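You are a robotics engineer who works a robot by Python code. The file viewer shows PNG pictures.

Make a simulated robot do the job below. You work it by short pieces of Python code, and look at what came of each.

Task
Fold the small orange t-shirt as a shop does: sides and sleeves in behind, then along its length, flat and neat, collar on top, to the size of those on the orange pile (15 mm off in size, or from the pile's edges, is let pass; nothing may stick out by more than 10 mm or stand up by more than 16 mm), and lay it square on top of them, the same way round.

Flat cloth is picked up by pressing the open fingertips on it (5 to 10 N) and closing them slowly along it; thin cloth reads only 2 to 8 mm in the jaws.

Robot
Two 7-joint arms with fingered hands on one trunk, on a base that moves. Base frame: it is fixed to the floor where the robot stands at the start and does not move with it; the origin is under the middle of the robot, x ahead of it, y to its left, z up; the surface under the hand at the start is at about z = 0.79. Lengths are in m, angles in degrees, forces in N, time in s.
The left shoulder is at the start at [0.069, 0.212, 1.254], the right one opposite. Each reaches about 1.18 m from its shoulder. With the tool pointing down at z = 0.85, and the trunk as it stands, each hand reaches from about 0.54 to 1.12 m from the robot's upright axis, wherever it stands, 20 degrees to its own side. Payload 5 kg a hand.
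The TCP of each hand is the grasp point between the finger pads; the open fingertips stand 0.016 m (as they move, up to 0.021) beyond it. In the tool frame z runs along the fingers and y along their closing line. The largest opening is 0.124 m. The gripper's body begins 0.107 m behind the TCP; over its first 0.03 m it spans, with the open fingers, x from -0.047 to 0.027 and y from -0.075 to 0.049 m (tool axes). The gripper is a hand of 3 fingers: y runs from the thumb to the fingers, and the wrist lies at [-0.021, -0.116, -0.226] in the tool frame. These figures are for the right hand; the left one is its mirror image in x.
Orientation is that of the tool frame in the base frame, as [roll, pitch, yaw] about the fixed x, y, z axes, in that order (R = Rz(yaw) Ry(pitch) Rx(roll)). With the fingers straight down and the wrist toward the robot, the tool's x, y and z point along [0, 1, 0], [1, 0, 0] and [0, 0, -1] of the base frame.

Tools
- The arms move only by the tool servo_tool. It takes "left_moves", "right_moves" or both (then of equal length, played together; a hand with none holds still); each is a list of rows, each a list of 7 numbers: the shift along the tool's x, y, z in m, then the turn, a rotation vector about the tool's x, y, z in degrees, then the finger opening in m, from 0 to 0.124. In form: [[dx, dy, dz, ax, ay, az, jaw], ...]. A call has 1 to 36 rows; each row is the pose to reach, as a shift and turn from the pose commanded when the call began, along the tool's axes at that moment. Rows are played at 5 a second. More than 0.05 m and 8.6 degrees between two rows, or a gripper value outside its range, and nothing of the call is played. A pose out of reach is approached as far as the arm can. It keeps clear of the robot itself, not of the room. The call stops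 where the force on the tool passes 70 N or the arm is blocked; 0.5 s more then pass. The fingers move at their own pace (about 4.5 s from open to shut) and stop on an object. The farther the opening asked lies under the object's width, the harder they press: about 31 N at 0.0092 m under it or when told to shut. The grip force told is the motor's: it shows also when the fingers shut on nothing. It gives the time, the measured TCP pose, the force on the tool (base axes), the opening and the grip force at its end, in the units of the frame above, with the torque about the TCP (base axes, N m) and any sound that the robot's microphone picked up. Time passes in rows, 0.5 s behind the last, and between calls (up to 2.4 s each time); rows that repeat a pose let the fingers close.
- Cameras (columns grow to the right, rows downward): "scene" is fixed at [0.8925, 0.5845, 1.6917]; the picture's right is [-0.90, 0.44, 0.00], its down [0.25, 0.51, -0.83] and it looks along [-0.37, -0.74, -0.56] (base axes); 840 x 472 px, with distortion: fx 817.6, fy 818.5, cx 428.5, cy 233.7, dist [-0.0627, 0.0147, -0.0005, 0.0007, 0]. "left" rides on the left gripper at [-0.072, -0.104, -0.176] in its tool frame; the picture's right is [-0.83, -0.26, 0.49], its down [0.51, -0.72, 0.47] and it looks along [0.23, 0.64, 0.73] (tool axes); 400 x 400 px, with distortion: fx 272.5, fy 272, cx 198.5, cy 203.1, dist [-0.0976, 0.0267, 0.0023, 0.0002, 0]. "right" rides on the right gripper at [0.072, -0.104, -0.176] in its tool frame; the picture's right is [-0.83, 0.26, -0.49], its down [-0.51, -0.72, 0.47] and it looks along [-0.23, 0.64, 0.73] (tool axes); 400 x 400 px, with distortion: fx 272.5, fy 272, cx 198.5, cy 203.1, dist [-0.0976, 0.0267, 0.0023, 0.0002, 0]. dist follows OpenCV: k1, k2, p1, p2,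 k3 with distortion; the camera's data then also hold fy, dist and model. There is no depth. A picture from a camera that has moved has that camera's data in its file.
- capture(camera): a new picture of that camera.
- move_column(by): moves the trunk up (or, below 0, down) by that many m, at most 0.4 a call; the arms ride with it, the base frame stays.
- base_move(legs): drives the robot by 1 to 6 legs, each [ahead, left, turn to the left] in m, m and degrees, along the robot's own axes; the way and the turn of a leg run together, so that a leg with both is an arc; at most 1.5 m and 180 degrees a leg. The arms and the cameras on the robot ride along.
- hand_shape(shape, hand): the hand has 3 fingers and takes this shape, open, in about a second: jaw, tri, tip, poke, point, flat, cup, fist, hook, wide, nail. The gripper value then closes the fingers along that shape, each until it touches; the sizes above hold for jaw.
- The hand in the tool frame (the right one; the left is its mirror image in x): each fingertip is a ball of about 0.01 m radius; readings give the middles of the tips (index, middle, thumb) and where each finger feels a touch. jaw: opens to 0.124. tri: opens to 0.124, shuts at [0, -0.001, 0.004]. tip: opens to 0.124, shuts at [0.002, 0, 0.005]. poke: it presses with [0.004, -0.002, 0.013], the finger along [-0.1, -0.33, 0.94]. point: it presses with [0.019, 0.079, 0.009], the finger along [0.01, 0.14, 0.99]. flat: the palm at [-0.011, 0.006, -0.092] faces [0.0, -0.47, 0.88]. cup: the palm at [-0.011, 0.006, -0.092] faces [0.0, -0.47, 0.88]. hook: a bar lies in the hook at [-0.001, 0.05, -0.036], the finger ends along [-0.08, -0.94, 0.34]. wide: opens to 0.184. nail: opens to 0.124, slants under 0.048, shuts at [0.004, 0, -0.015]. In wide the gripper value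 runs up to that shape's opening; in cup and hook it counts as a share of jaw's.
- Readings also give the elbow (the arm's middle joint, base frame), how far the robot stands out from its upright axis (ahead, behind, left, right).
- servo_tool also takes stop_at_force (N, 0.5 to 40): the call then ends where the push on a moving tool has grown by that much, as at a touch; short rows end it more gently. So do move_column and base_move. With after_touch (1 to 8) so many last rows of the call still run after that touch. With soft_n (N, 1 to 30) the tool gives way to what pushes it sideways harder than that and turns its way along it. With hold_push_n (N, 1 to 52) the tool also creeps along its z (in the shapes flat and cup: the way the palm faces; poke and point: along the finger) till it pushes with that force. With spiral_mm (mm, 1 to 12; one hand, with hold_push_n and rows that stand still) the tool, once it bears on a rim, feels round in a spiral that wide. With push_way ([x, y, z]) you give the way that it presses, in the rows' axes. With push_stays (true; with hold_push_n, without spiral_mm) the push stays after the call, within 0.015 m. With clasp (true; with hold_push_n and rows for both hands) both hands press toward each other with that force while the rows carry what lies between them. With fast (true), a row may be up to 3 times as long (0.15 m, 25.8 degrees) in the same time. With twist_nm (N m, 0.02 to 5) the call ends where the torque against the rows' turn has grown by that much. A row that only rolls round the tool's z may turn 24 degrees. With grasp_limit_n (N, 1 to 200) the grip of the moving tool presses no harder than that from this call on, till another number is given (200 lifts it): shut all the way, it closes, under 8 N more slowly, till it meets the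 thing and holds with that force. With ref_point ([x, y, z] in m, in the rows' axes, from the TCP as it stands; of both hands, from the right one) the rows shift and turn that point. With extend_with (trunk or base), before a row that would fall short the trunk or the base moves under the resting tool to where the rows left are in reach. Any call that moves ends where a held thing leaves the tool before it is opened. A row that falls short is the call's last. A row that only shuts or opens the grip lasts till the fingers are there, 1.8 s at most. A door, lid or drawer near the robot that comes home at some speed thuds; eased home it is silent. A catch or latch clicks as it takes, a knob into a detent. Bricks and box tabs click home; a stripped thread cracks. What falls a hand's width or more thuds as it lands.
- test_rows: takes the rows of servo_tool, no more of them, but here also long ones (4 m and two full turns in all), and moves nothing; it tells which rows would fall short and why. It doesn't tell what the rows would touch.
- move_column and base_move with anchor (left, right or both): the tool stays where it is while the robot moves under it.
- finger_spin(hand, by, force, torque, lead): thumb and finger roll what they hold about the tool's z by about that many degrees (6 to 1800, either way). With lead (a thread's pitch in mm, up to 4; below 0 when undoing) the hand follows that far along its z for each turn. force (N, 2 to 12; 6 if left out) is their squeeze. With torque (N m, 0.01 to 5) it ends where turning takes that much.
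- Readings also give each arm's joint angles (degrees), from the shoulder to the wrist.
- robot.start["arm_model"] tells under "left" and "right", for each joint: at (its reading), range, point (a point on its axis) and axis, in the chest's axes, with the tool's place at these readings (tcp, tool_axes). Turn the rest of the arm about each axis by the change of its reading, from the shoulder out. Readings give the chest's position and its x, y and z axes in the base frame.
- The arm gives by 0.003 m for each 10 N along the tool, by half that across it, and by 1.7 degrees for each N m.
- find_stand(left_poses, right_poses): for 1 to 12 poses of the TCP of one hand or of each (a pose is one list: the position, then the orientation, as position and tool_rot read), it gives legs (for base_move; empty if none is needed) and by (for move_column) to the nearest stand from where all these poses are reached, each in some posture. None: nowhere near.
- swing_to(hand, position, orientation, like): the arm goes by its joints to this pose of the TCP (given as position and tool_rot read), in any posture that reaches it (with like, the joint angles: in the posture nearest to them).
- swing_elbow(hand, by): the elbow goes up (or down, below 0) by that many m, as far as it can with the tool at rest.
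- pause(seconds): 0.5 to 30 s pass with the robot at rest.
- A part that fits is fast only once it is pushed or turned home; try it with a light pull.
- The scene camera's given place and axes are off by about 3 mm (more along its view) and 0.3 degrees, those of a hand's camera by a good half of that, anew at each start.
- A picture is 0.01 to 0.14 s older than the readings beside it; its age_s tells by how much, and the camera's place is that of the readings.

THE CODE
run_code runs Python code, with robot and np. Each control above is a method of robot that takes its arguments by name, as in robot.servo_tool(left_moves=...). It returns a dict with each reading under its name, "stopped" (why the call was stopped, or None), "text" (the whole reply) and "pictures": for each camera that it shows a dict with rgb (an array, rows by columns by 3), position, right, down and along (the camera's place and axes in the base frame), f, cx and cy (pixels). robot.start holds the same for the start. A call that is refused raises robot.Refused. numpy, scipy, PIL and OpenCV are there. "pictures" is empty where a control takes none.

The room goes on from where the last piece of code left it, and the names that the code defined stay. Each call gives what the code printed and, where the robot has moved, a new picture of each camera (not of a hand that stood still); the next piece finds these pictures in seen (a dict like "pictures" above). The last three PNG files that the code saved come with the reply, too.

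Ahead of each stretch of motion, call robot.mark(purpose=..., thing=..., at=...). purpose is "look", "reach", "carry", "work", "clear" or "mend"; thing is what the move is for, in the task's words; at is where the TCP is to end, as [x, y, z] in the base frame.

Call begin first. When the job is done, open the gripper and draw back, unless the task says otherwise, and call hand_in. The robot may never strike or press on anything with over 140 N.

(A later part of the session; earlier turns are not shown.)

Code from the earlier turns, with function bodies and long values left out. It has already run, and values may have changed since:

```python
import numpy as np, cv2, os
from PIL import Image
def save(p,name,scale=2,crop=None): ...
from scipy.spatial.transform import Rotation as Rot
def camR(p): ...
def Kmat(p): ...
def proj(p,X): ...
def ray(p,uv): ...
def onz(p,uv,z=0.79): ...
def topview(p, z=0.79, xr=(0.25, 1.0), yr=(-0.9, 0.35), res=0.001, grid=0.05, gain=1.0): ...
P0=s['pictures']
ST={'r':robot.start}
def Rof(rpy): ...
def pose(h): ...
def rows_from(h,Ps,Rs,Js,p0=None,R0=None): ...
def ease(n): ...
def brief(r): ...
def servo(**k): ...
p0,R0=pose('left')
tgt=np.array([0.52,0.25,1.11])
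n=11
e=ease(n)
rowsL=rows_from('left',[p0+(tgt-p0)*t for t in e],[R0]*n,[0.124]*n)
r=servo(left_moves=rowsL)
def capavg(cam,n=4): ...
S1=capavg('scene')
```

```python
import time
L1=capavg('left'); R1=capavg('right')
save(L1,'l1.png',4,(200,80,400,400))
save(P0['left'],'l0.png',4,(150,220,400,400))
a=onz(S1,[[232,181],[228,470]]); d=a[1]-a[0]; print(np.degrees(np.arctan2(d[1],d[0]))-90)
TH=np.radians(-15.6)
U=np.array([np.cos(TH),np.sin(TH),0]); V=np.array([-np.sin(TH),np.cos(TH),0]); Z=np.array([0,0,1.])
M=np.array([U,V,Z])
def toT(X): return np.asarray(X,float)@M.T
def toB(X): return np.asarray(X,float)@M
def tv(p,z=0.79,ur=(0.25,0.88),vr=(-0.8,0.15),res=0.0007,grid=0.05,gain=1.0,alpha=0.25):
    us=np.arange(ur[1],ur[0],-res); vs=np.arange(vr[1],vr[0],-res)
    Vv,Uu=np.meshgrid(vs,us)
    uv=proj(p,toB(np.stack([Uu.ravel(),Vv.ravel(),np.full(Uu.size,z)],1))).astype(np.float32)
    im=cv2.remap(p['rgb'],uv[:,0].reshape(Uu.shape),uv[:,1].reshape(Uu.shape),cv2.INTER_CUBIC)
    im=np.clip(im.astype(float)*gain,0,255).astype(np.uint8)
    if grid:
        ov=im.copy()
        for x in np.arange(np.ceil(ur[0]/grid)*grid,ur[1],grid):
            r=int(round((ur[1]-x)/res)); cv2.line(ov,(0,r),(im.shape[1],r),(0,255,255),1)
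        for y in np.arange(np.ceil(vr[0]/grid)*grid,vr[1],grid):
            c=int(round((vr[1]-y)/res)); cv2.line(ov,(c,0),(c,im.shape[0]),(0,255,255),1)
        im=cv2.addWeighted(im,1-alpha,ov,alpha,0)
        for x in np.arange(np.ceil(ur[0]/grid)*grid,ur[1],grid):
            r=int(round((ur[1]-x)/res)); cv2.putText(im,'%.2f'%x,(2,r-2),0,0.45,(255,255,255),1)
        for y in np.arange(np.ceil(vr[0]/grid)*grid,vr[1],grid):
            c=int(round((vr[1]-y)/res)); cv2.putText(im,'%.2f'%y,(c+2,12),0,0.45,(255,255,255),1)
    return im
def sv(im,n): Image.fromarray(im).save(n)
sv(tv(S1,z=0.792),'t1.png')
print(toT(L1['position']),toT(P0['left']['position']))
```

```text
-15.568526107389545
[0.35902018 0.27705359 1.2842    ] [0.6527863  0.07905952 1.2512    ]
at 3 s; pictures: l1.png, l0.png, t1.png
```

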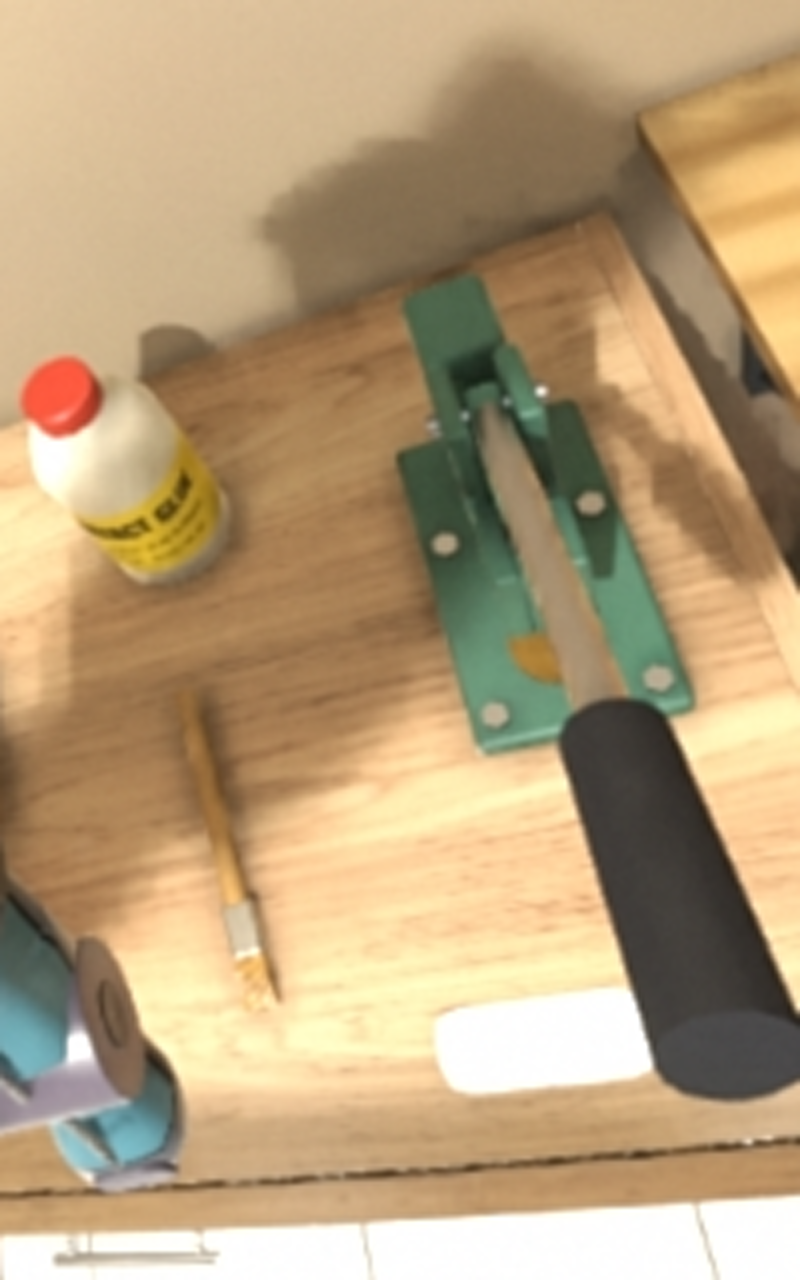

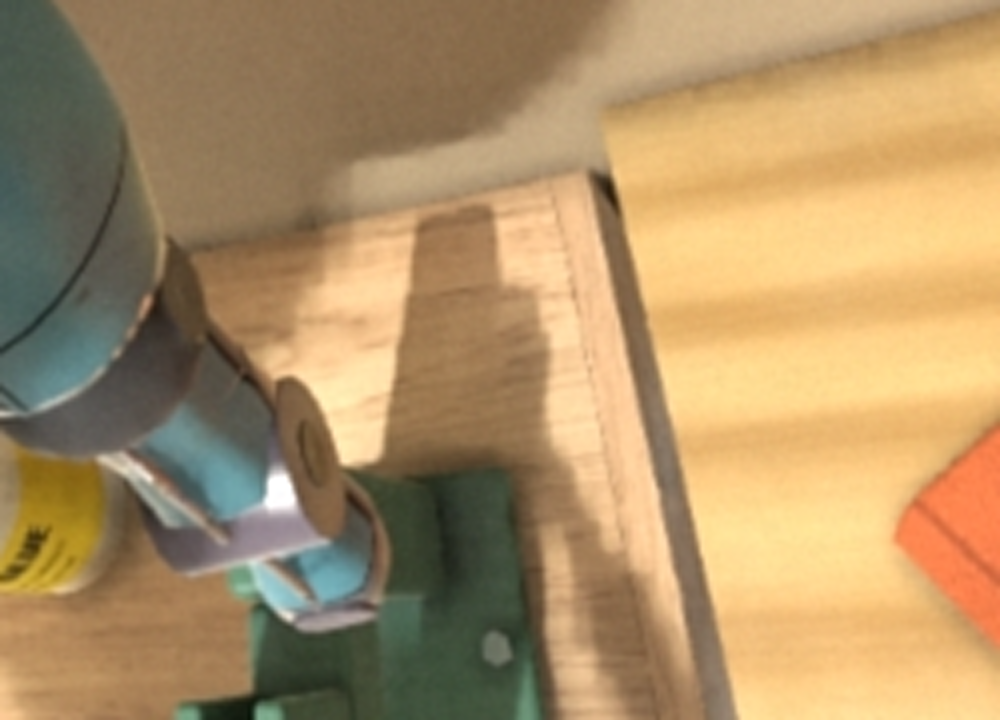

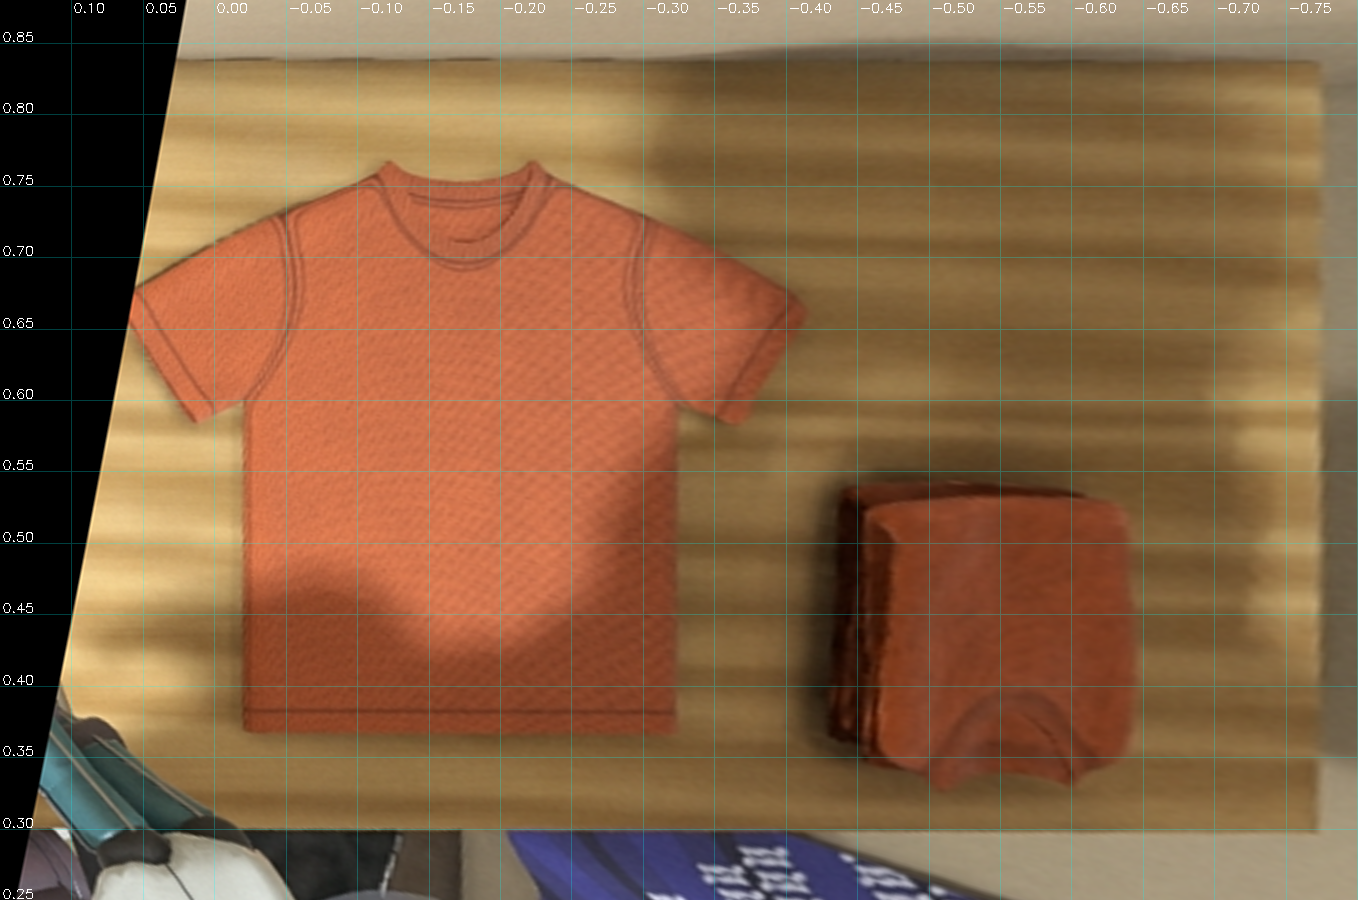

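```python
def tri(obs):
    A=np.zeros((3,3)); b=np.zeros(3)
    for p,uv in obs:
        d=ray(p,uv)[0]; o=np.array(p['position']); Q=np.eye(3)-np.outer(d,d); A+=Q; b+=Q@o
    X=np.linalg.solve(A,b)
    return X,[float(np.linalg.norm(proj(p,X)[0]-uv)) for p,uv in obs]
f1=lambda x,y:(200+(x+.5)/4-.5,80+(y+.5)/4-.5); f0=lambda x,y:(150+(x+.5)/4-.5,220+(y+.5)/4-.5)
for nm,a,b in [('table corner',(640,120),(604,110)),('bench corner',(607,213),(588,170)),('bolt',(591,503),(497,648)),('plate',(578,402),(508,470))]:
    X,e=tri([(L1,f1(*a)),(P0['left'],f0(*b))]); print(nm,toT(X).round(3),e)
zb=0.73
for a in [(591,503),(445,543),(495,714),(658,678)]: print(toT(onz(L1,f1(*a),zb)).round(3))
for a,w in [((730,1055),((655,1055),(805,1050))),((615,720),((560,735),(668,715)))]:
    d=toT(ray(L1,f1(*a))[0]); o=toT(L1['position'])
    ang=np.arccos(ray(L1,f1(*w[0]))[0]@ray(L1,f1(*w[1]))[0])
    print('ang',ang)
    for t in [0.2,0.25,0.3,0.35,0.4]: print(t,(o+t*d).round(3),round(t*ang,3))
save(R1,'r1.png',5,(0,200,200,400))
save(S1,'s1p.png',8,(365,175,505,265))
sv(tv(R1,z=0.792,gain=1.8),'t1r.png')
```

```text
table corner [0.846 0.131 0.787] [0.1541116371390249, 0.21513942164274943]
bench corner [0.845 0.153 0.721] [0.586041513001079, 0.7393447193311986]
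bolt [0.647 0.226 0.744] [0.6345849791295957, 0.8187315060681005]
plate [0.714 0.212 0.733] [0.3243226972470514, 0.4197672496545879]
[[0.655 0.225 0.73 ]]
[[0.656 0.301 0.73 ]]
[[0.557 0.301 0.73 ]]
[[0.556 0.226 0.73 ]]
ang 0.09749117778266625
0.2 [0.372 0.267 1.085] 0.019
0.25 [0.376 0.264 1.035] 0.024
0.3 [0.379 0.262 0.985] 0.029
0.35 [0.382 0.259 0.935] 0.034
0.4 [0.386 0.257 0.886] 0.039
ang 0.08218964682332333
0.2 [0.421 0.268 1.094] 0.016
0.25 [0.437 0.265 1.047] 0.021
0.3 [0.452 0.263 0.999] 0.025
0.35 [0.468 0.261 0.952] 0.029
0.4 [0.484 0.258 0.905] 0.033
at 3 s; pictures: r1.png, s1p.png, t1r.png
```

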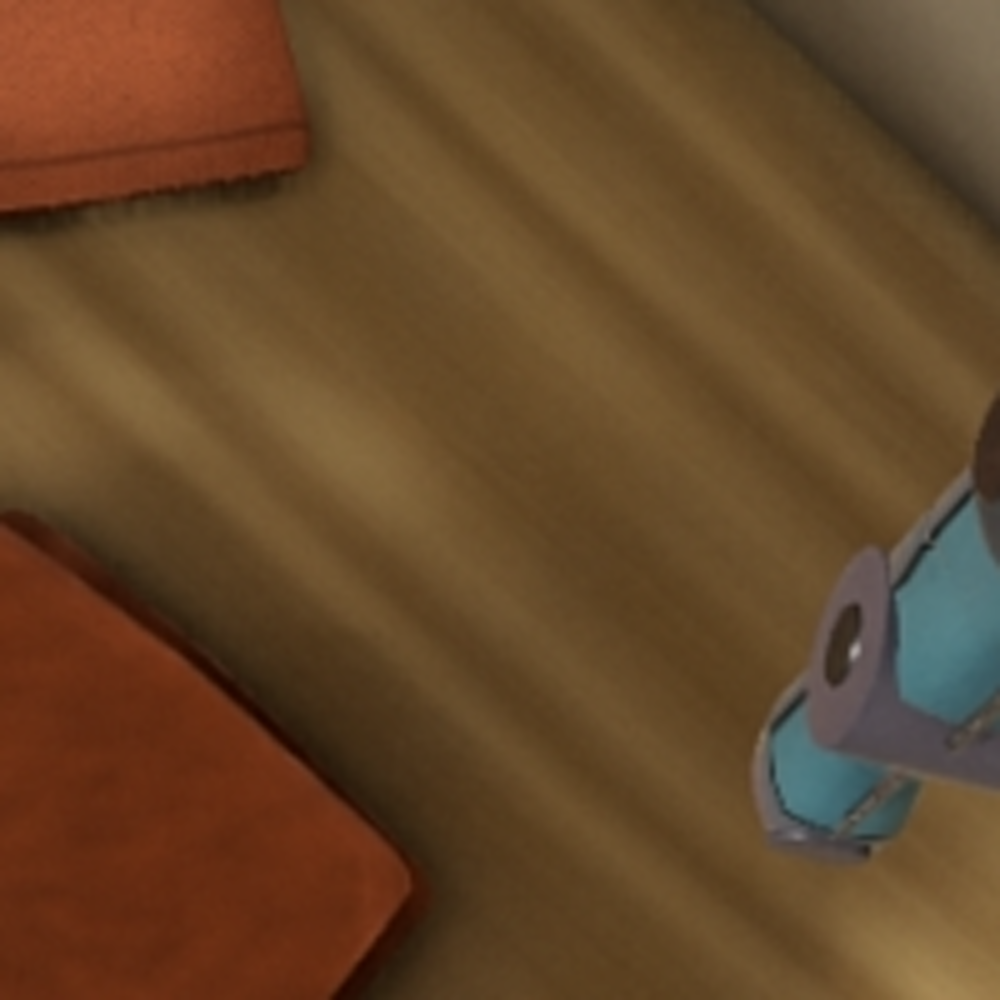

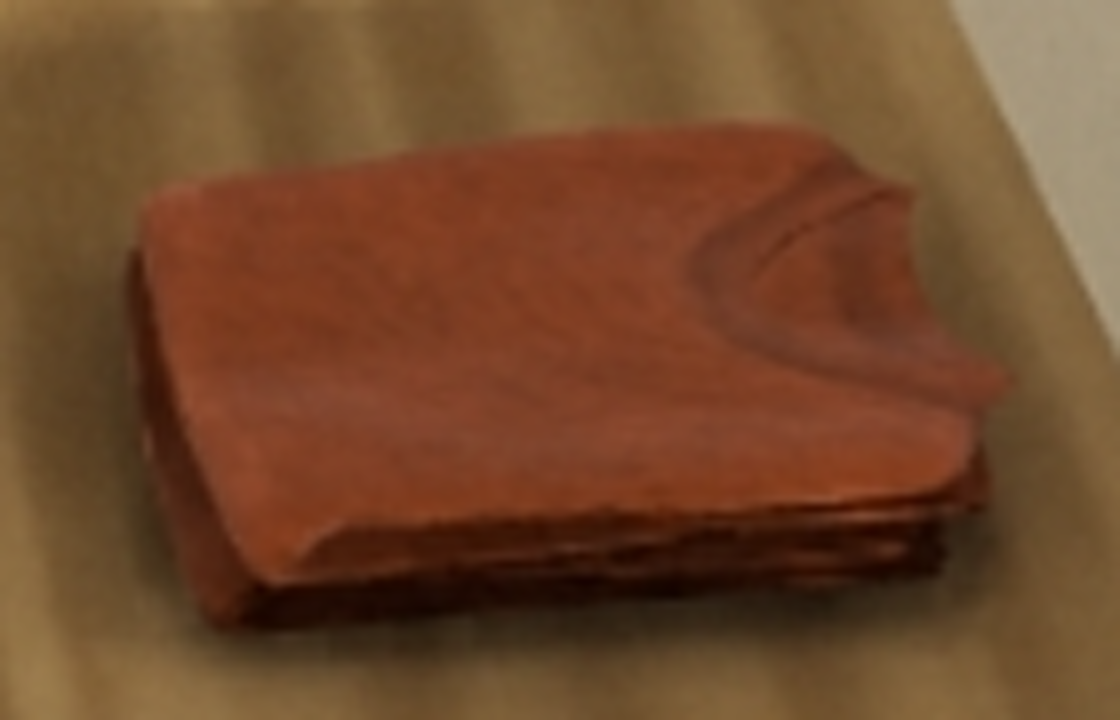

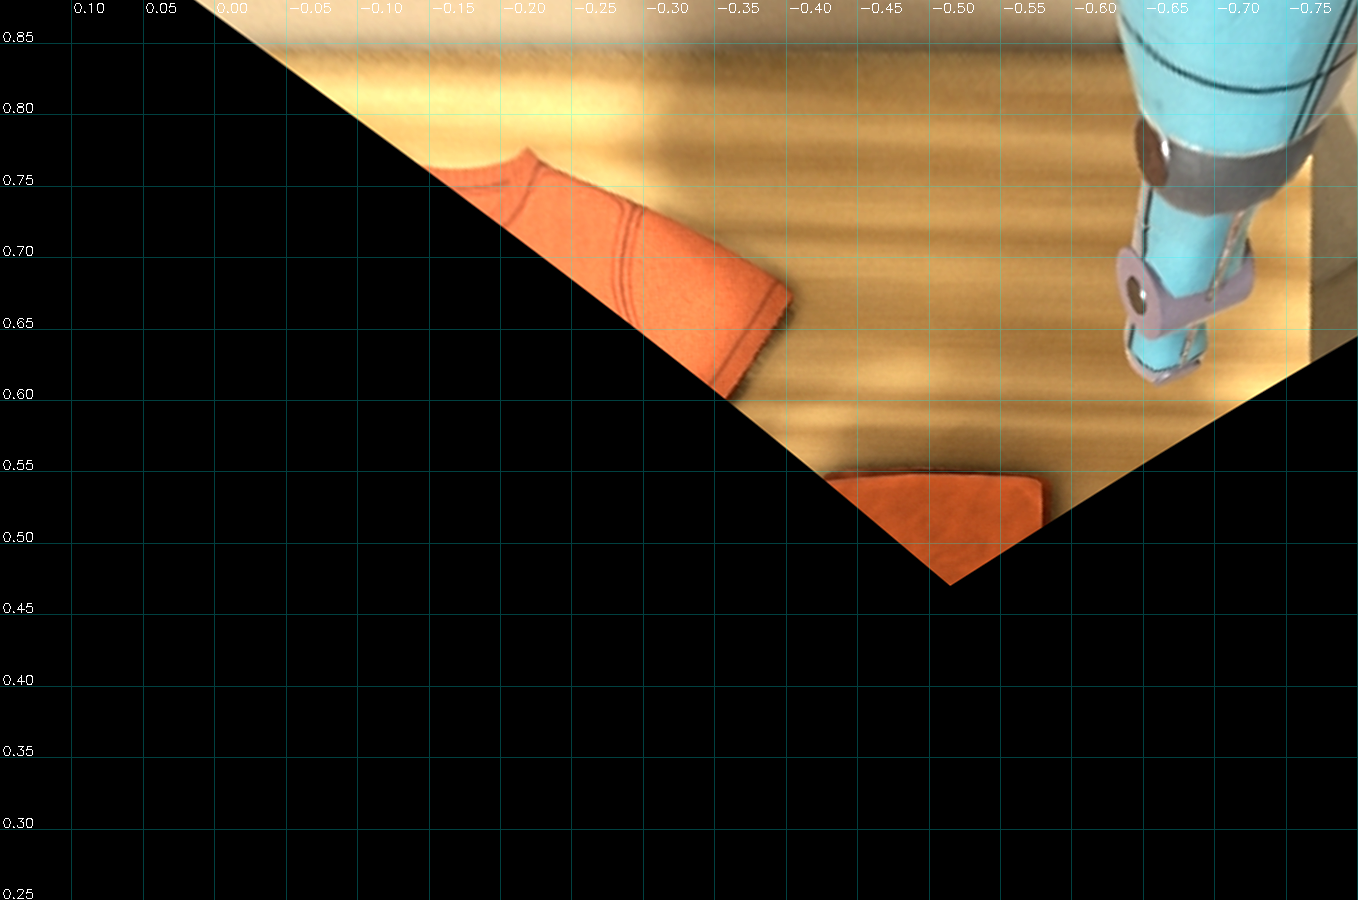

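```python
fr=lambda x,y:((x+.5)/5-.5,200+(y+.5)/5-.5); fs=lambda x,y:(365+(x+.5)/8-.5,175+(y+.5)/8-.5)
X,e=tri([(R1,fr(410,882)),(S1,fs(150,205))]); print('pile far right top',toT(X).round(4),e)
X,e=tri([(R1,fr(308,165)),(S1,(200+(378+.5)/3-.5,130+(420+.5)/3-.5))]); print('sleeve tip',toT(X).round(4),e)
X,e=tri([(R1,(33,130.5)),(S1,(200+(218+.5)/3-.5,130+(645+.5)/3-.5))]); print('collar tip',toT(X).round(4),e)
sv(tv(S1,z=0.825,ur=(0.3,0.6),vr=(-0.66,-0.36),res=0.0003,grid=0.02,gain=1.6,alpha=0.15),'tp.png')
save(R1,'r1b.png',6,(0,80,120,260))
save(S1,'s1c.png',10,(265,325,345,410))
```

```text
pile far right top [ 0.5368 -0.5711  0.8295] [3.1527870229031643, 1.7099867984520867]
sleeve tip [ 0.6681 -0.406   0.7978] [2.6008536656653587, 2.1831365010021635]
collar tip [ 0.771  -0.2197  0.7977] [2.4122776845650526, 2.687420909896345]
at 3 s; pictures: tp.png, r1b.png, s1c.png
```

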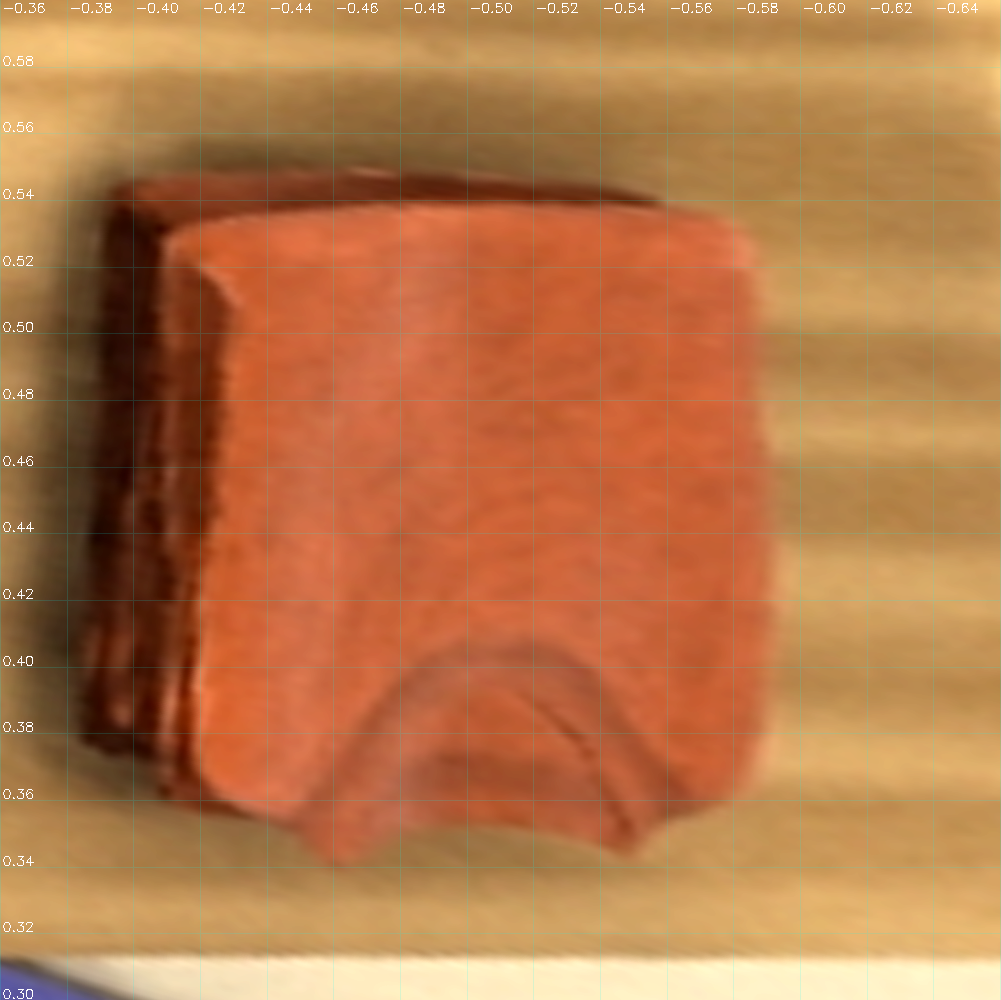

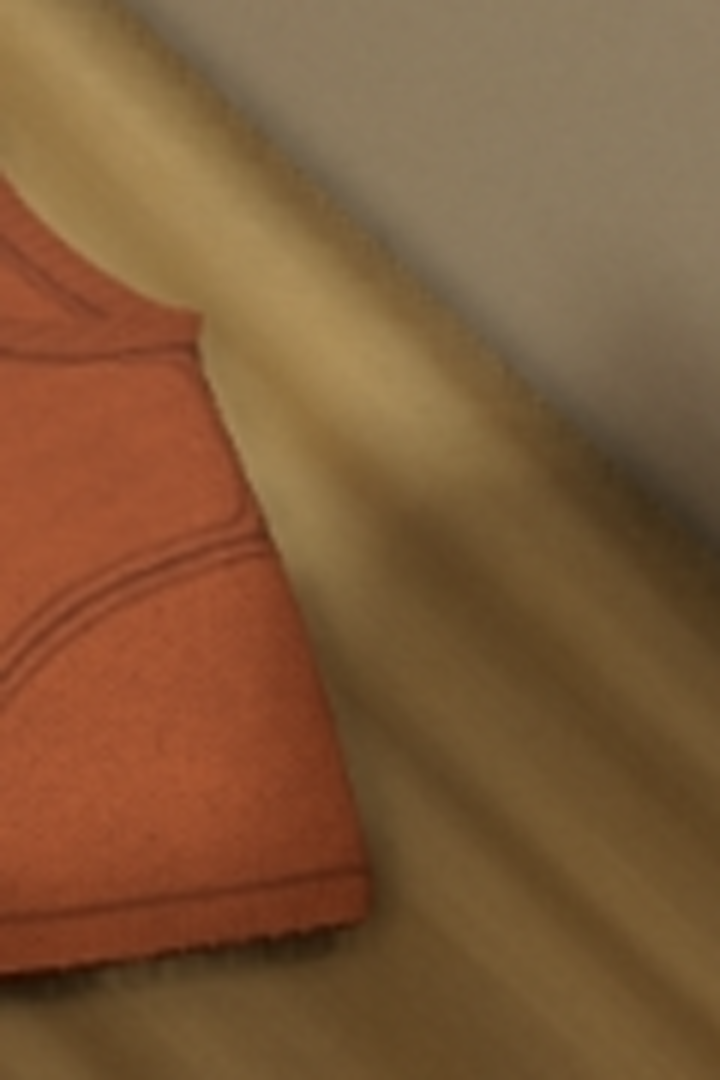

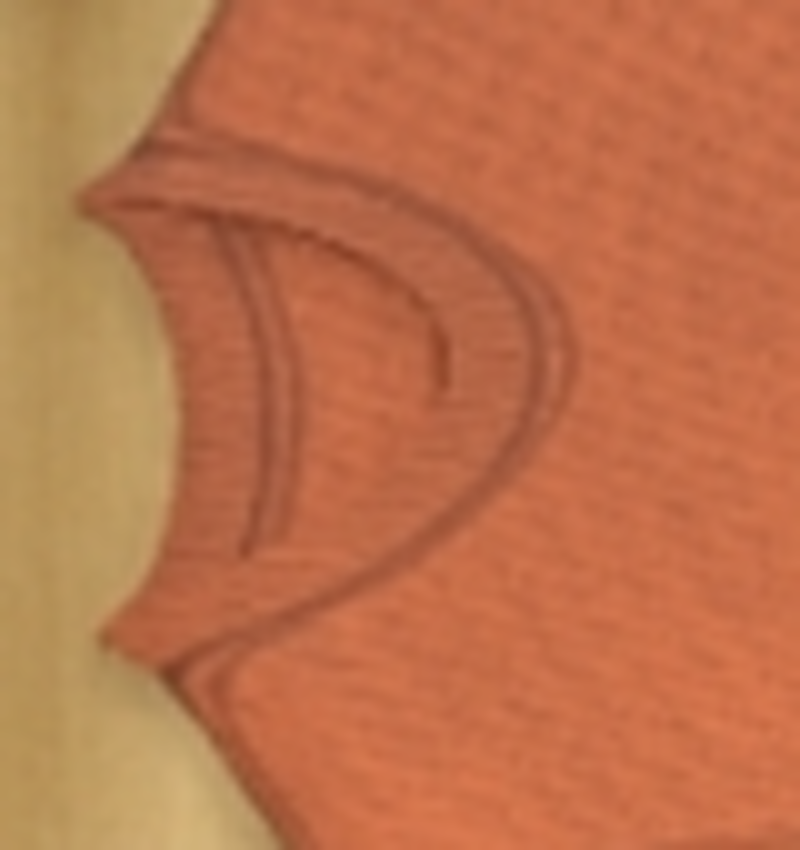

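```python
def gam(im,g=0.6): return (255*(im/255.)**g).astype(np.uint8)
save(gam(S1['rgb']),'c1.png',5,(550,280,840,472))
save(gam(P0['scene']['rgb']),'c2.png',5,(550,280,840,472))
for z in [0,0.1,0.2,0.3,0.4,0.5]:
    print(z,toT(onz(S1,[[590,335],[640,350],[690,380],[575,365],[600,390],[770,410],[790,450]],z))[:,:2].round(2).tolist())
```

```text
0 [[-0.15, -0.99], [-0.28, -0.89], [-0.37, -0.74], [-0.06, -0.87], [-0.1, -0.76], [-0.54, -0.59], [-0.52, -0.44]]
0.1 [[-0.1, -0.88], [-0.22, -0.79], [-0.31, -0.65], [-0.01, -0.77], [-0.05, -0.66], [-0.47, -0.5], [-0.45, -0.37]]
0.2 [[-0.05, -0.78], [-0.16, -0.69], [-0.24, -0.56], [0.03, -0.67], [-0.0, -0.57], [-0.39, -0.42], [-0.37, -0.3]]
0.3 [[0.0, -0.67], [-0.1, -0.59], [-0.18, -0.47], [0.08, -0.57], [0.05, -0.48], [-0.32, -0.34], [-0.3, -0.22]]
0.4 [[0.05, -0.56], [-0.04, -0.49], [-0.12, -0.38], [0.12, -0.47], [0.09, -0.39], [-0.25, -0.26], [-0.23, -0.15]]
0.5 [[0.1, -0.46], [0.01, -0.39], [-0.05, -0.29], [0.17, -0.37], [0.14, -0.29], [-0.17, -0.18], [-0.16, -0.07]]
at 3 s; pictures: c1.png, c2.png
```

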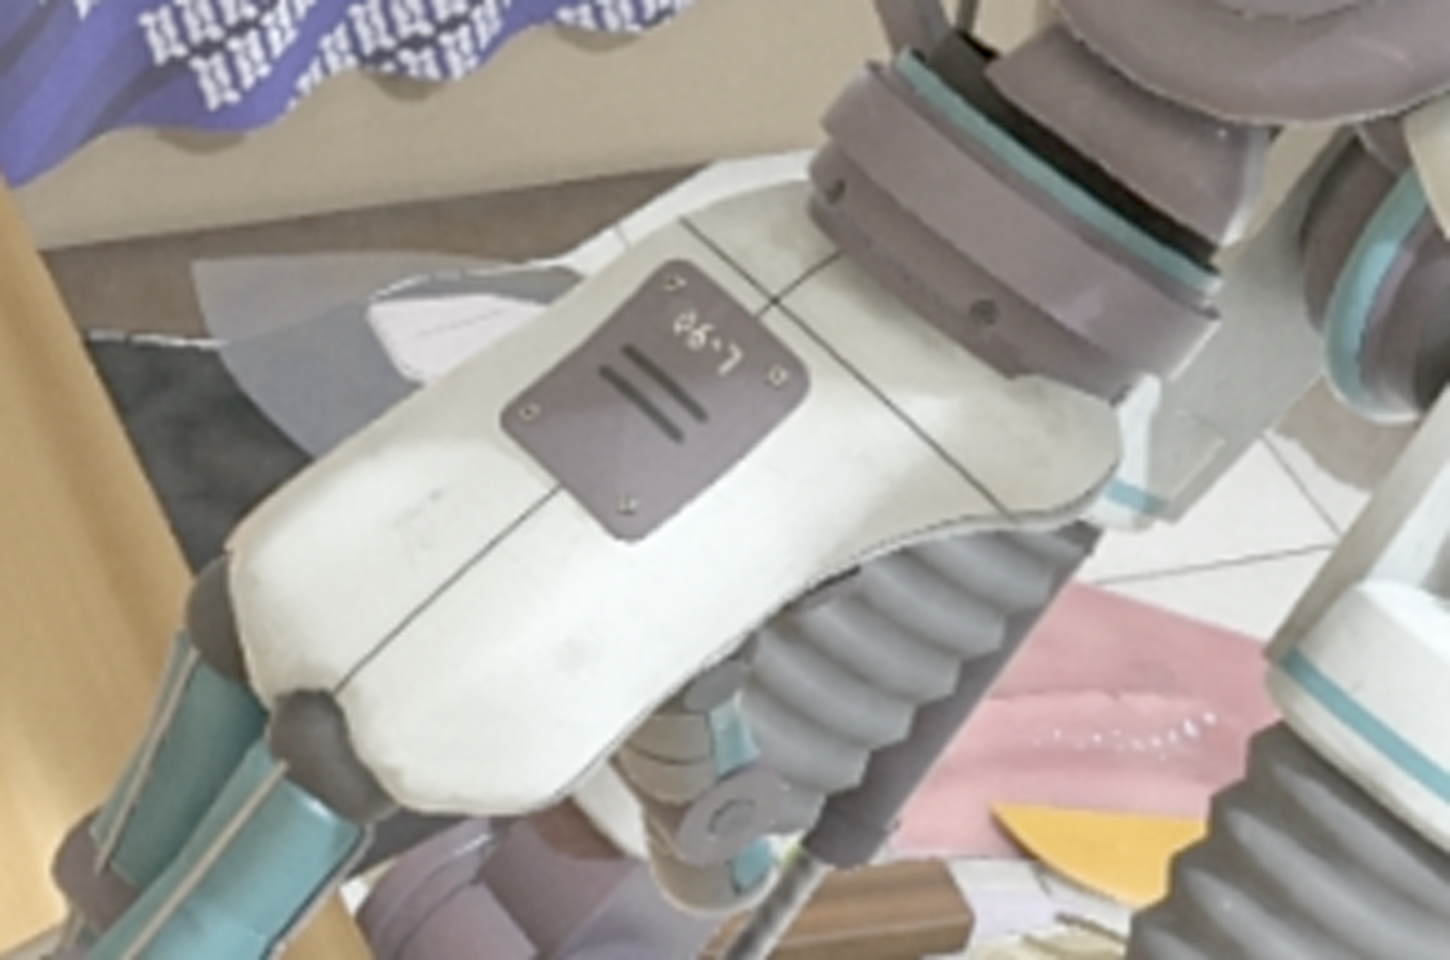

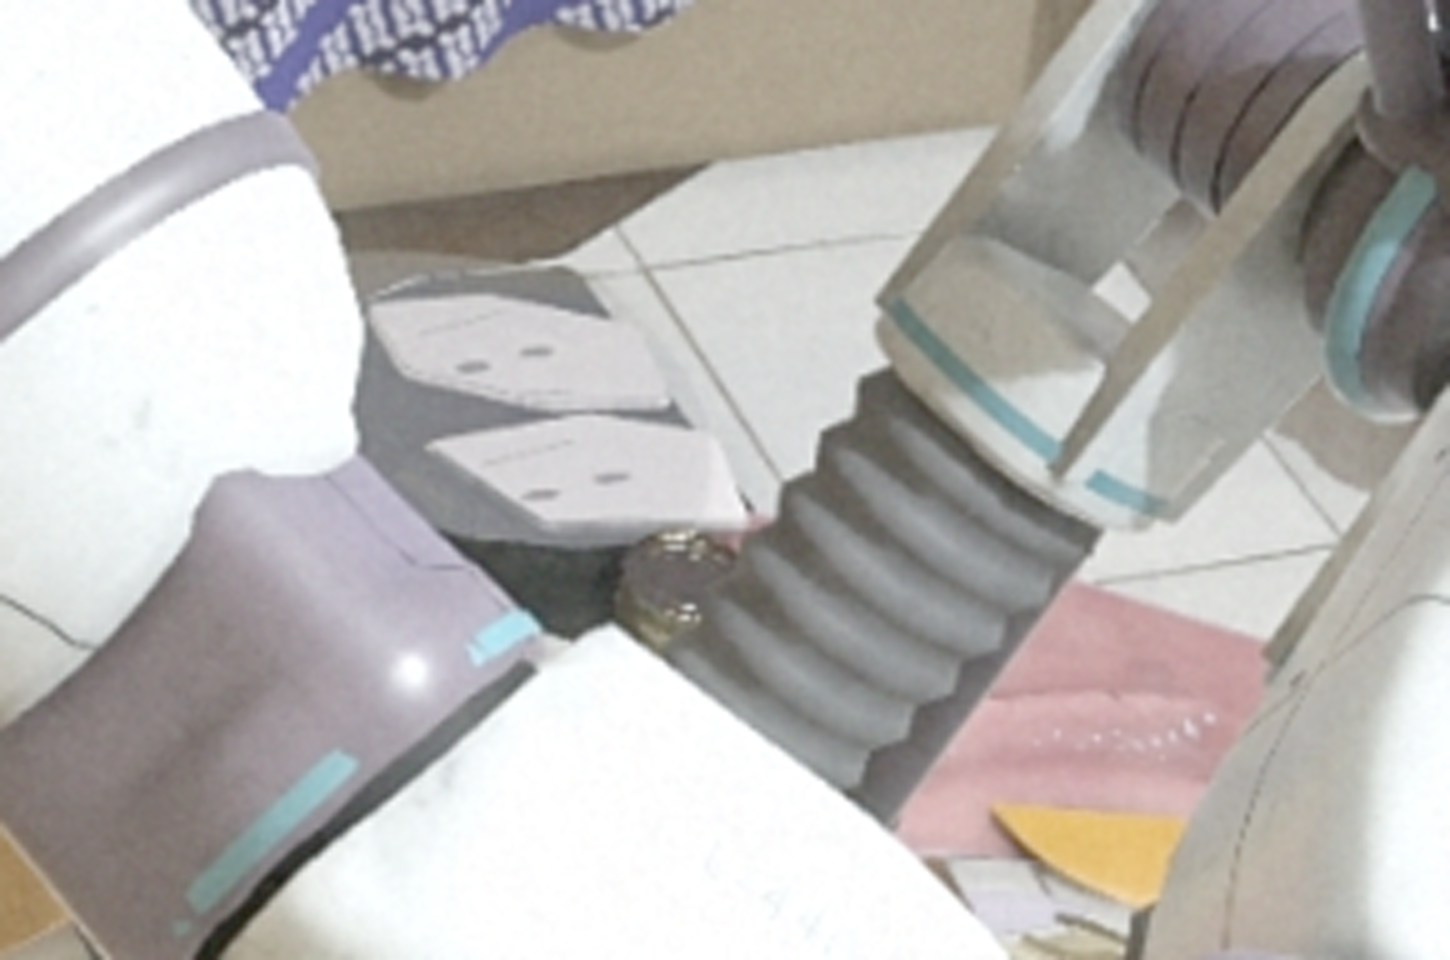

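```python
from scipy.optimize import least_squares
AM=robot.start['arm_model']
def _rod(a,t):
    K=np.array([[0,-a[2],a[1]],[a[2],0,-a[0]],[-a[1],a[0],0]]); return np.eye(3)+np.sin(t)*K+(1-np.cos(t))*K@K
_AM={h:dict(at=np.array(AM[h]['at']),rg=np.array(AM[h]['range']),pt=np.array(AM[h]['point']),ax=np.array(AM[h]['axis'])/np.linalg.norm(AM[h]['axis'],axis=1,keepdims=True),tcp=np.array(AM[h]['tcp']),Rt=Rot.from_matrix(np.array(AM[h]['tool_axes']).T).as_matrix()) for h in ['left','right']}
def fk(h,q,chest):
    m=_AM[h]; cp,cR=chest
    R=cR.copy(); t=cp.copy(); pts=[]; axs=[]
    for i in range(7):
        pts.append(R@m['pt'][i]+t); axs.append(R@m['ax'][i])
        Ri=_rod(m['ax'][i],np.radians(q[i]-m['at'][i]))
        t=t+R@(m['pt'][i]-Ri@m['pt'][i]); R=R@Ri
    return R@m['tcp']+t,R@m['Rt'],np.array(pts),np.array(axs)
def chest_now():
    r=ST['r']; return np.array(r['chest position']),Rot.from_matrix(np.array(r['chest axes']).T).as_matrix()
CH0=(np.array(robot.start['chest position'])-np.array([0.0016,0.0003,0]),Rot.from_matrix(np.array(robot.start['chest axes']).T).as_matrix())
def chest_at(ub,vb,hd,dz=0):   # heading relative to table normal, in base frame
    Rz=Rot.from_euler('z',np.degrees(TH)+hd,degrees=True).as_matrix()
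    return Rz@CH0[0]+toB([ub,vb,dz]),Rz@CH0[1]
p,R,pts,_=fk('left',ST['r']['left_joint angles'],chest_now()); print(p,pts.round(3),ST['r']['left_elbow'])
def toolR(yaw=0,lean=0,side=0):
    # yaw: direction of tool y from +u about z (deg); lean>0: hand's back leans to the finger side (+y); side: about tool y
    R=Rot.from_euler('z',np.degrees(TH)+yaw,degrees=True)*Rot.from_matrix(np.array([[0,1,0],[1,0,0],[0,0,-1.]]).T)
    return R*Rot.from_euler('x',lean,degrees=True)*Rot.from_euler('y',side,degrees=True)
print(toolR(15.6).as_euler('xyz',degrees=True),toT(toolR(0,45).apply([0,0,-1])))
def ik(h,p,R,chest,q0,wq=0.002,qpref=None):
    m=_AM[h]; Rm=R.as_matrix(); q0=np.array(q0,float)
    qp=q0 if qpref is None else np.array(qpref,float)
    def f(q):
        pp,RR,_,_=fk(h,q,chest)
        return np.r_[(pp-p)*100,Rot.from_matrix(RR@Rm.T).as_rotvec()*30,wq*(q-qp)]
    lo,hi=m['rg'][:,0]+2,m['rg'][:,1]-2
    s=least_squares(f,np.clip(q0,lo+1e-3,hi-1e-3),bounds=(lo,hi))
    return s.x,np.linalg.norm(s.fun[:3])*10,np.degrees(np.linalg.norm(s.fun[3:6])/30)
print(ST['r']['text'])
```

```text
[0.52702541 0.24253424 1.10854515] [[0.069 0.128 1.254]
 [0.069 0.211 1.254]
 [0.112 0.347 1.235]
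 [0.244 0.655 1.204]
 [0.32  0.539 1.249]
 [0.41  0.265 1.333]
 [0.443 0.265 1.289]] [0.2439, 0.6548, 1.2039]
[180.   0.  90.] [ 7.07106781e-01 -4.87873849e-17  7.07106781e-01]
clock: 2.7
left_position: [0.527, 0.2426, 1.1088]
left_tool_rot: [179.7, 0.1, 89.8]
left_force: [0.1, 0.0, 0.3]
left_ft_torque: [0.0, 0.04, 0.01]
left_opening: 0.1238
left_gripper_force: 0.1
left_shape: jaw
left_fingertips: [[-0.0086, 0.0714, 0.0031], [0.0159, 0.0723, 0.005], [0.0002, -0.0719, 0.0022]]
left_joint angles: [92.9, 71.1, -50.4, 144.0, 65.0, -92.1, 65.9]
left_elbow: [0.2439, 0.6548, 1.2039]
left hand out of reach, approached as far as the arm can: row 11 (row 11: joint 4 at its end (1 is at the shoulder); short by 0.01 m and 0.0 degrees)
right_position: [0.4574, -0.7043, 1.0701]
right_tool_rot: [180.0, 0.2, 89.4]
right_force: [0.1, 0.2, 0.1]
right_ft_torque: [-0.04, 0.03, -0.01]
right_opening: 0.1238
right_gripper_force: 0.0
right_shape: jaw
right_fingertips: [[0.0092, 0.0706, 0.0036], [-0.0148, 0.0719, 0.0048], [0.0001, -0.072, 0.0017]]
right_joint angles: [3.6, 57.3, 59.3, 111.0, 73.1, -91.7, -7.2]
right_elbow: [-0.0031, -0.6311, 1.0322]
left joints allow a turn about the tool's z of: [240.0, 0.0]
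trunk travel left (down, up): [-0.447, 0.116]
robot x, y, heading: [0.0016, 0.0003, -0.1]
stands out: [0.62, 0.26, 0.74, 0.78]
chest position: [0.0509, -0.0003, 1.2624]
chest axes: [[0.899, 0.0, -0.4379], [0.0001, 1.0, 0.0002], [0.4379, -0.0002, 0.899]]
at 3 s; pictures: none, as the robot has not moved
```

```python
def ik_fast(h,p,R,chest,q0,iters=60,qc=None,elb=None):
    m=_AM[h]; Rm=R.as_matrix(); q=np.array(q0,float); lo,hi=m['rg'][:,0],m['rg'][:,1]
    mid=(lo+hi)/2; half=(hi-lo)/2
    for it in range(iters):
        pp,RR,pts,axs=fk(h,q,chest)
        e=np.r_[p-pp,0.3*Rot.from_matrix(Rm@RR.T).as_rotvec()]
        J=np.r_[np.cross(axs,pp-pts).T,0.3*axs.T]
        Jp=J.T@np.linalg.inv(J@J.T+1e-4*np.eye(6))
        x=(q-mid)/half
        g=-0.6*x**7*(100/half)
        dq=Jp@e+(np.eye(7)-Jp@J)@g*(it<iters-8)
        s=np.abs(dq).max(); dq*=min(1,0.25/s) if s>0 else 1
        q=np.clip(q+np.degrees(dq),lo,hi)
    pp,RR,pts,axs=fk(h,q,chest)
    err=np.linalg.norm(p-pp)+0.3*Rot.from_matrix(Rm@RR.T).magnitude()
    return q,err,np.minimum(q-lo,hi-q),pts
QL0=[70,35,-60,100,45,-80,30]; QR0=[70,35,60,100,-45,-80,-30]
# where does the right arm's present posture stand against the mirrored left one
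def mirror_check():
    for qr in ([101.9,26.1,67,105.9,-45.7,-96.9,-67.2],[101.9,26.1,67,105.9,45.7,-96.9,67.2],[101.9,26.1,67,105.9,45.7,-96.9,-67.2]):
        p,R,pts,_=fk('right',qr,CH0); print(p.round(3),Rot.from_matrix(R).as_euler('xyz',degrees=True).round(1))
mirror_check()
```

```text
[ 0.338 -0.894  1.179] [174.4  11.1  38.5]
[ 0.47  -0.771  1.548] [  -0.5  -52.  -143.6]
[ 0.508 -0.801  1.473] [96.4 16.5 72.6]
at 3 s; pictures: none, as the robot has not moved
```

```python
p,R,pts,_=fk('right',[101.9,26.1,-67,105.9,45.7,-96.9,67.2],CH0); print(p.round(3),Rot.from_matrix(R).as_euler('xyz',degrees=True).round(1))
Q0=[70,35,-40,100,45,-80,30]
def keyposes(var,u0=0.45,vm=-0.15):
    K=[]
    s=1 if var=='ccw' else -1
    far,near=('left','right') if var=='ccw' else ('right','left')
    vf=-0.173+s*0.085
    K.append(('A',{far:([0.727,vf,0.81],toolR(-90*s)),near:([0.385,vf,0.81],toolR(-90*s))}))
    K.append(('B',{'left':([u0,vm+0.171,1.15],toolR(0)),'right':([u0,vm-0.171,1.15],toolR(0))}))
    K.append(('C1',{'left':([u0+0.16,vm+0.171,0.96],toolR(0)),'right':([u0+0.16,vm-0.171,0.96],toolR(0))}))
    K.append(('C2',{'left':([u0,vm+0.171,0.815],toolR(0,-25)),'right':([u0,vm-0.171,0.815],toolR(0,-25))}))
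    yl,yr=-25,25
    K.append(('D',{far:([u0+0.135,vm,0.81],toolR(-90*s+(yl if far=='left' else yr))),near:([u0+0.015,vm,0.81],toolR(-90*s+(yl if near=='left' else yr)))}))
    K.append(('E1',{'left':([0.34,-0.44,1.05],toolR(yl)),'right':([0.34,-0.56,1.05],toolR(yr))}))
    K.append(('E2',{'left':([0.54,-0.44,0.86],toolR(yl,25)),'right':([0.54,-0.56,0.86],toolR(yr,25))}))
    return K
def evalstand(var,ub,vb,hd,dz=0,verbose=False,K=None):
    ch=chest_at(ub,vb,hd,dz); out=[]
    q={'left':Q0,'right':Q0}
    for nm,d in (K or keyposes(var)):
        for h,(p,R) in d.items():
            qq,err,mg,pts=ik_fast(h,toB(p),R,ch,q[h]); q[h]=qq
            out.append((nm,h[0],round(err*1000),round(mg.min()),int(mg.argmin())+1))
            if verbose: print(nm,h,'err %.0f'%(err*1000),qq.round(0),'elbow',toT(pts[3]).round(2),'wrist',toT(pts[5]).round(2))
    return out
for var in ['ccw','cw']:
    print(var); evalstand(var,-0.18,-0.12,-15,0.05,True)
```

```text
[0.755 0.026 1.075] [ 1.797e+02 -1.000e-01  9.020e+01]
ccw
A left err 0 [ 81.  32. -50.  54.  90. -71. -70.] elbow [0.34 0.2  1.08] wrist [0.75 0.03 1.04]
A right err 89 [  33.  -23.  -37.   90.  -59. -115.   91.] elbow [-0.04 -0.16  0.88] wrist [ 0.36 -0.    1.  ]
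B left err 0 [115.  75. -77. 137.  62. -89.  76.] elbow [0.21 0.46 1.31] wrist [0.33 0.04 1.38]
B right err 0 [118.  42. -83. 122.  62. -80.  66.] elbow [ 0.12 -0.73  1.32] wrist [ 0.33 -0.34  1.38]
C1 left err 0 [ 96.  65. -80. 113.  44. -70.  70.] elbow [0.26 0.42 1.23] wrist [0.49 0.04 1.19]
C1 right err 0 [100.  30. -83.  95.  47. -67.  55.] elbow [ 0.18 -0.65  1.19] wrist [ 0.49 -0.34  1.19]
C2 left err 0 [ 53.  67. -72. 130. -19. -74. 100.] elbow [0.16 0.45 1.11] wrist [0.25 0.04 0.97]
C2 right err 0 [ 66.  43. -77. 118. -11. -59.  77.] elbow [-0.01 -0.7   1.02] wrist [ 0.25 -0.34  0.97]
D left err 0 [ 98.  41. -94.  75. -61.  59. 100.] elbow [0.37 0.25 1.18] wrist [ 0.65 -0.05  1.04]
D right err 0 [  44.  -15.  -39.   92.  -41. -111.   75.] elbow [ 0.03 -0.24  0.88] wrist [ 0.4  -0.05  1.04]
E1 left err 365 [  50.  -15.  -38.  125. -164.  112.  172.] elbow [ 0.11 -0.13  0.9 ] wrist [ 0.22 -0.33  1.27]
E1 right err 0 [ 60.  67. -28. 123.  76. -70.   3.] elbow [-0.15 -0.8   1.15] wrist [ 0.24 -0.63  1.28]
E2 left err 203 [  66.  -13.  -22.   73. -164.  100.  172.] elbow [ 0.22 -0.13  0.97] wrist [ 0.53 -0.41  1.12]
E2 right err 0 [ 92.  38. -74.  75.  73. -74.  -6.] elbow [ 0.11 -0.7   1.15] wrist [ 0.54 -0.58  1.11]
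cw
A right err 40 [  98.  -12.  -54.    2.   87.  -77. -101.] elbow [ 0.29 -0.33  1.18] wrist [ 0.71 -0.37  1.04]
A left err 121 [  36.  -23.  -12.   97.  -68. -115.   94.] elbow [-0.   -0.15  0.88] wrist [ 0.38 -0.34  1.01]
B left err 109 [  74.  -23.   30.  138.  -45. -115.  -46.] elbow [ 0.24 -0.19  1.03] wrist [0.33 0.06 1.38]
B right err 1663 [ 170.  -23.  -62.    2.   78.  -90. -172.] elbow [ 0.12 -0.19  1.66] wrist [ 0.4  -0.11  1.99]
C1 left err 0 [ 49.  27.  -5. 113.  16. -98.  26.] elbow [0.19 0.22 0.92] wrist [0.49 0.04 1.19]
C1 right err 1858 [ 170.  -23.  -56.    2.   85.  -83. -172.] elbow [ 0.11 -0.2   1.66] wrist [ 0.4  -0.11  1.99]
C2 left err 0 [  7.  24.  -5. 130. -16. -56.  41.] elbow [-0.11  0.28  0.88] wrist [0.25 0.04 0.97]
C2 right err 2085 [ 170.  -23.  -50.    2.   91.  -77. -172.] elbow [ 0.11 -0.2   1.67] wrist [ 0.4  -0.11  1.99]
D right err 1568 [ 170.  -23.  -65.    2.   76.  -99. -172.] elbow [ 0.12 -0.19  1.66] wrist [ 0.4  -0.11  1.99]
D left err 0 [  37.  -15.  -11.  105.  -54. -110.   70.] elbow [ 0.02 -0.09  0.86] wrist [ 0.4  -0.25  1.04]
E1 left err 0 [121.  15. -98. 118.  54. -85.  97.] elbow [0.42 0.03 1.34] wrist [ 0.24 -0.37  1.28]
E1 right err 1854 [ 170.  -23.  -46.    2.   94. -115. -172.] elbow [ 0.11 -0.2   1.67] wrist [ 0.4  -0.11  1.99]
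E2 left err 0 [102.  10. -91.  70.  68. -74.  53.] elbow [ 0.4  -0.    1.18] wrist [ 0.54 -0.42  1.11]
E2 right err 2024 [ 170.  -23.  -27.    2.  112. -115. -172.] elbow [ 0.1  -0.21  1.67] wrist [ 0.39 -0.11  2.  ]
at 3 s; pictures: none, as the robot has not moved
```

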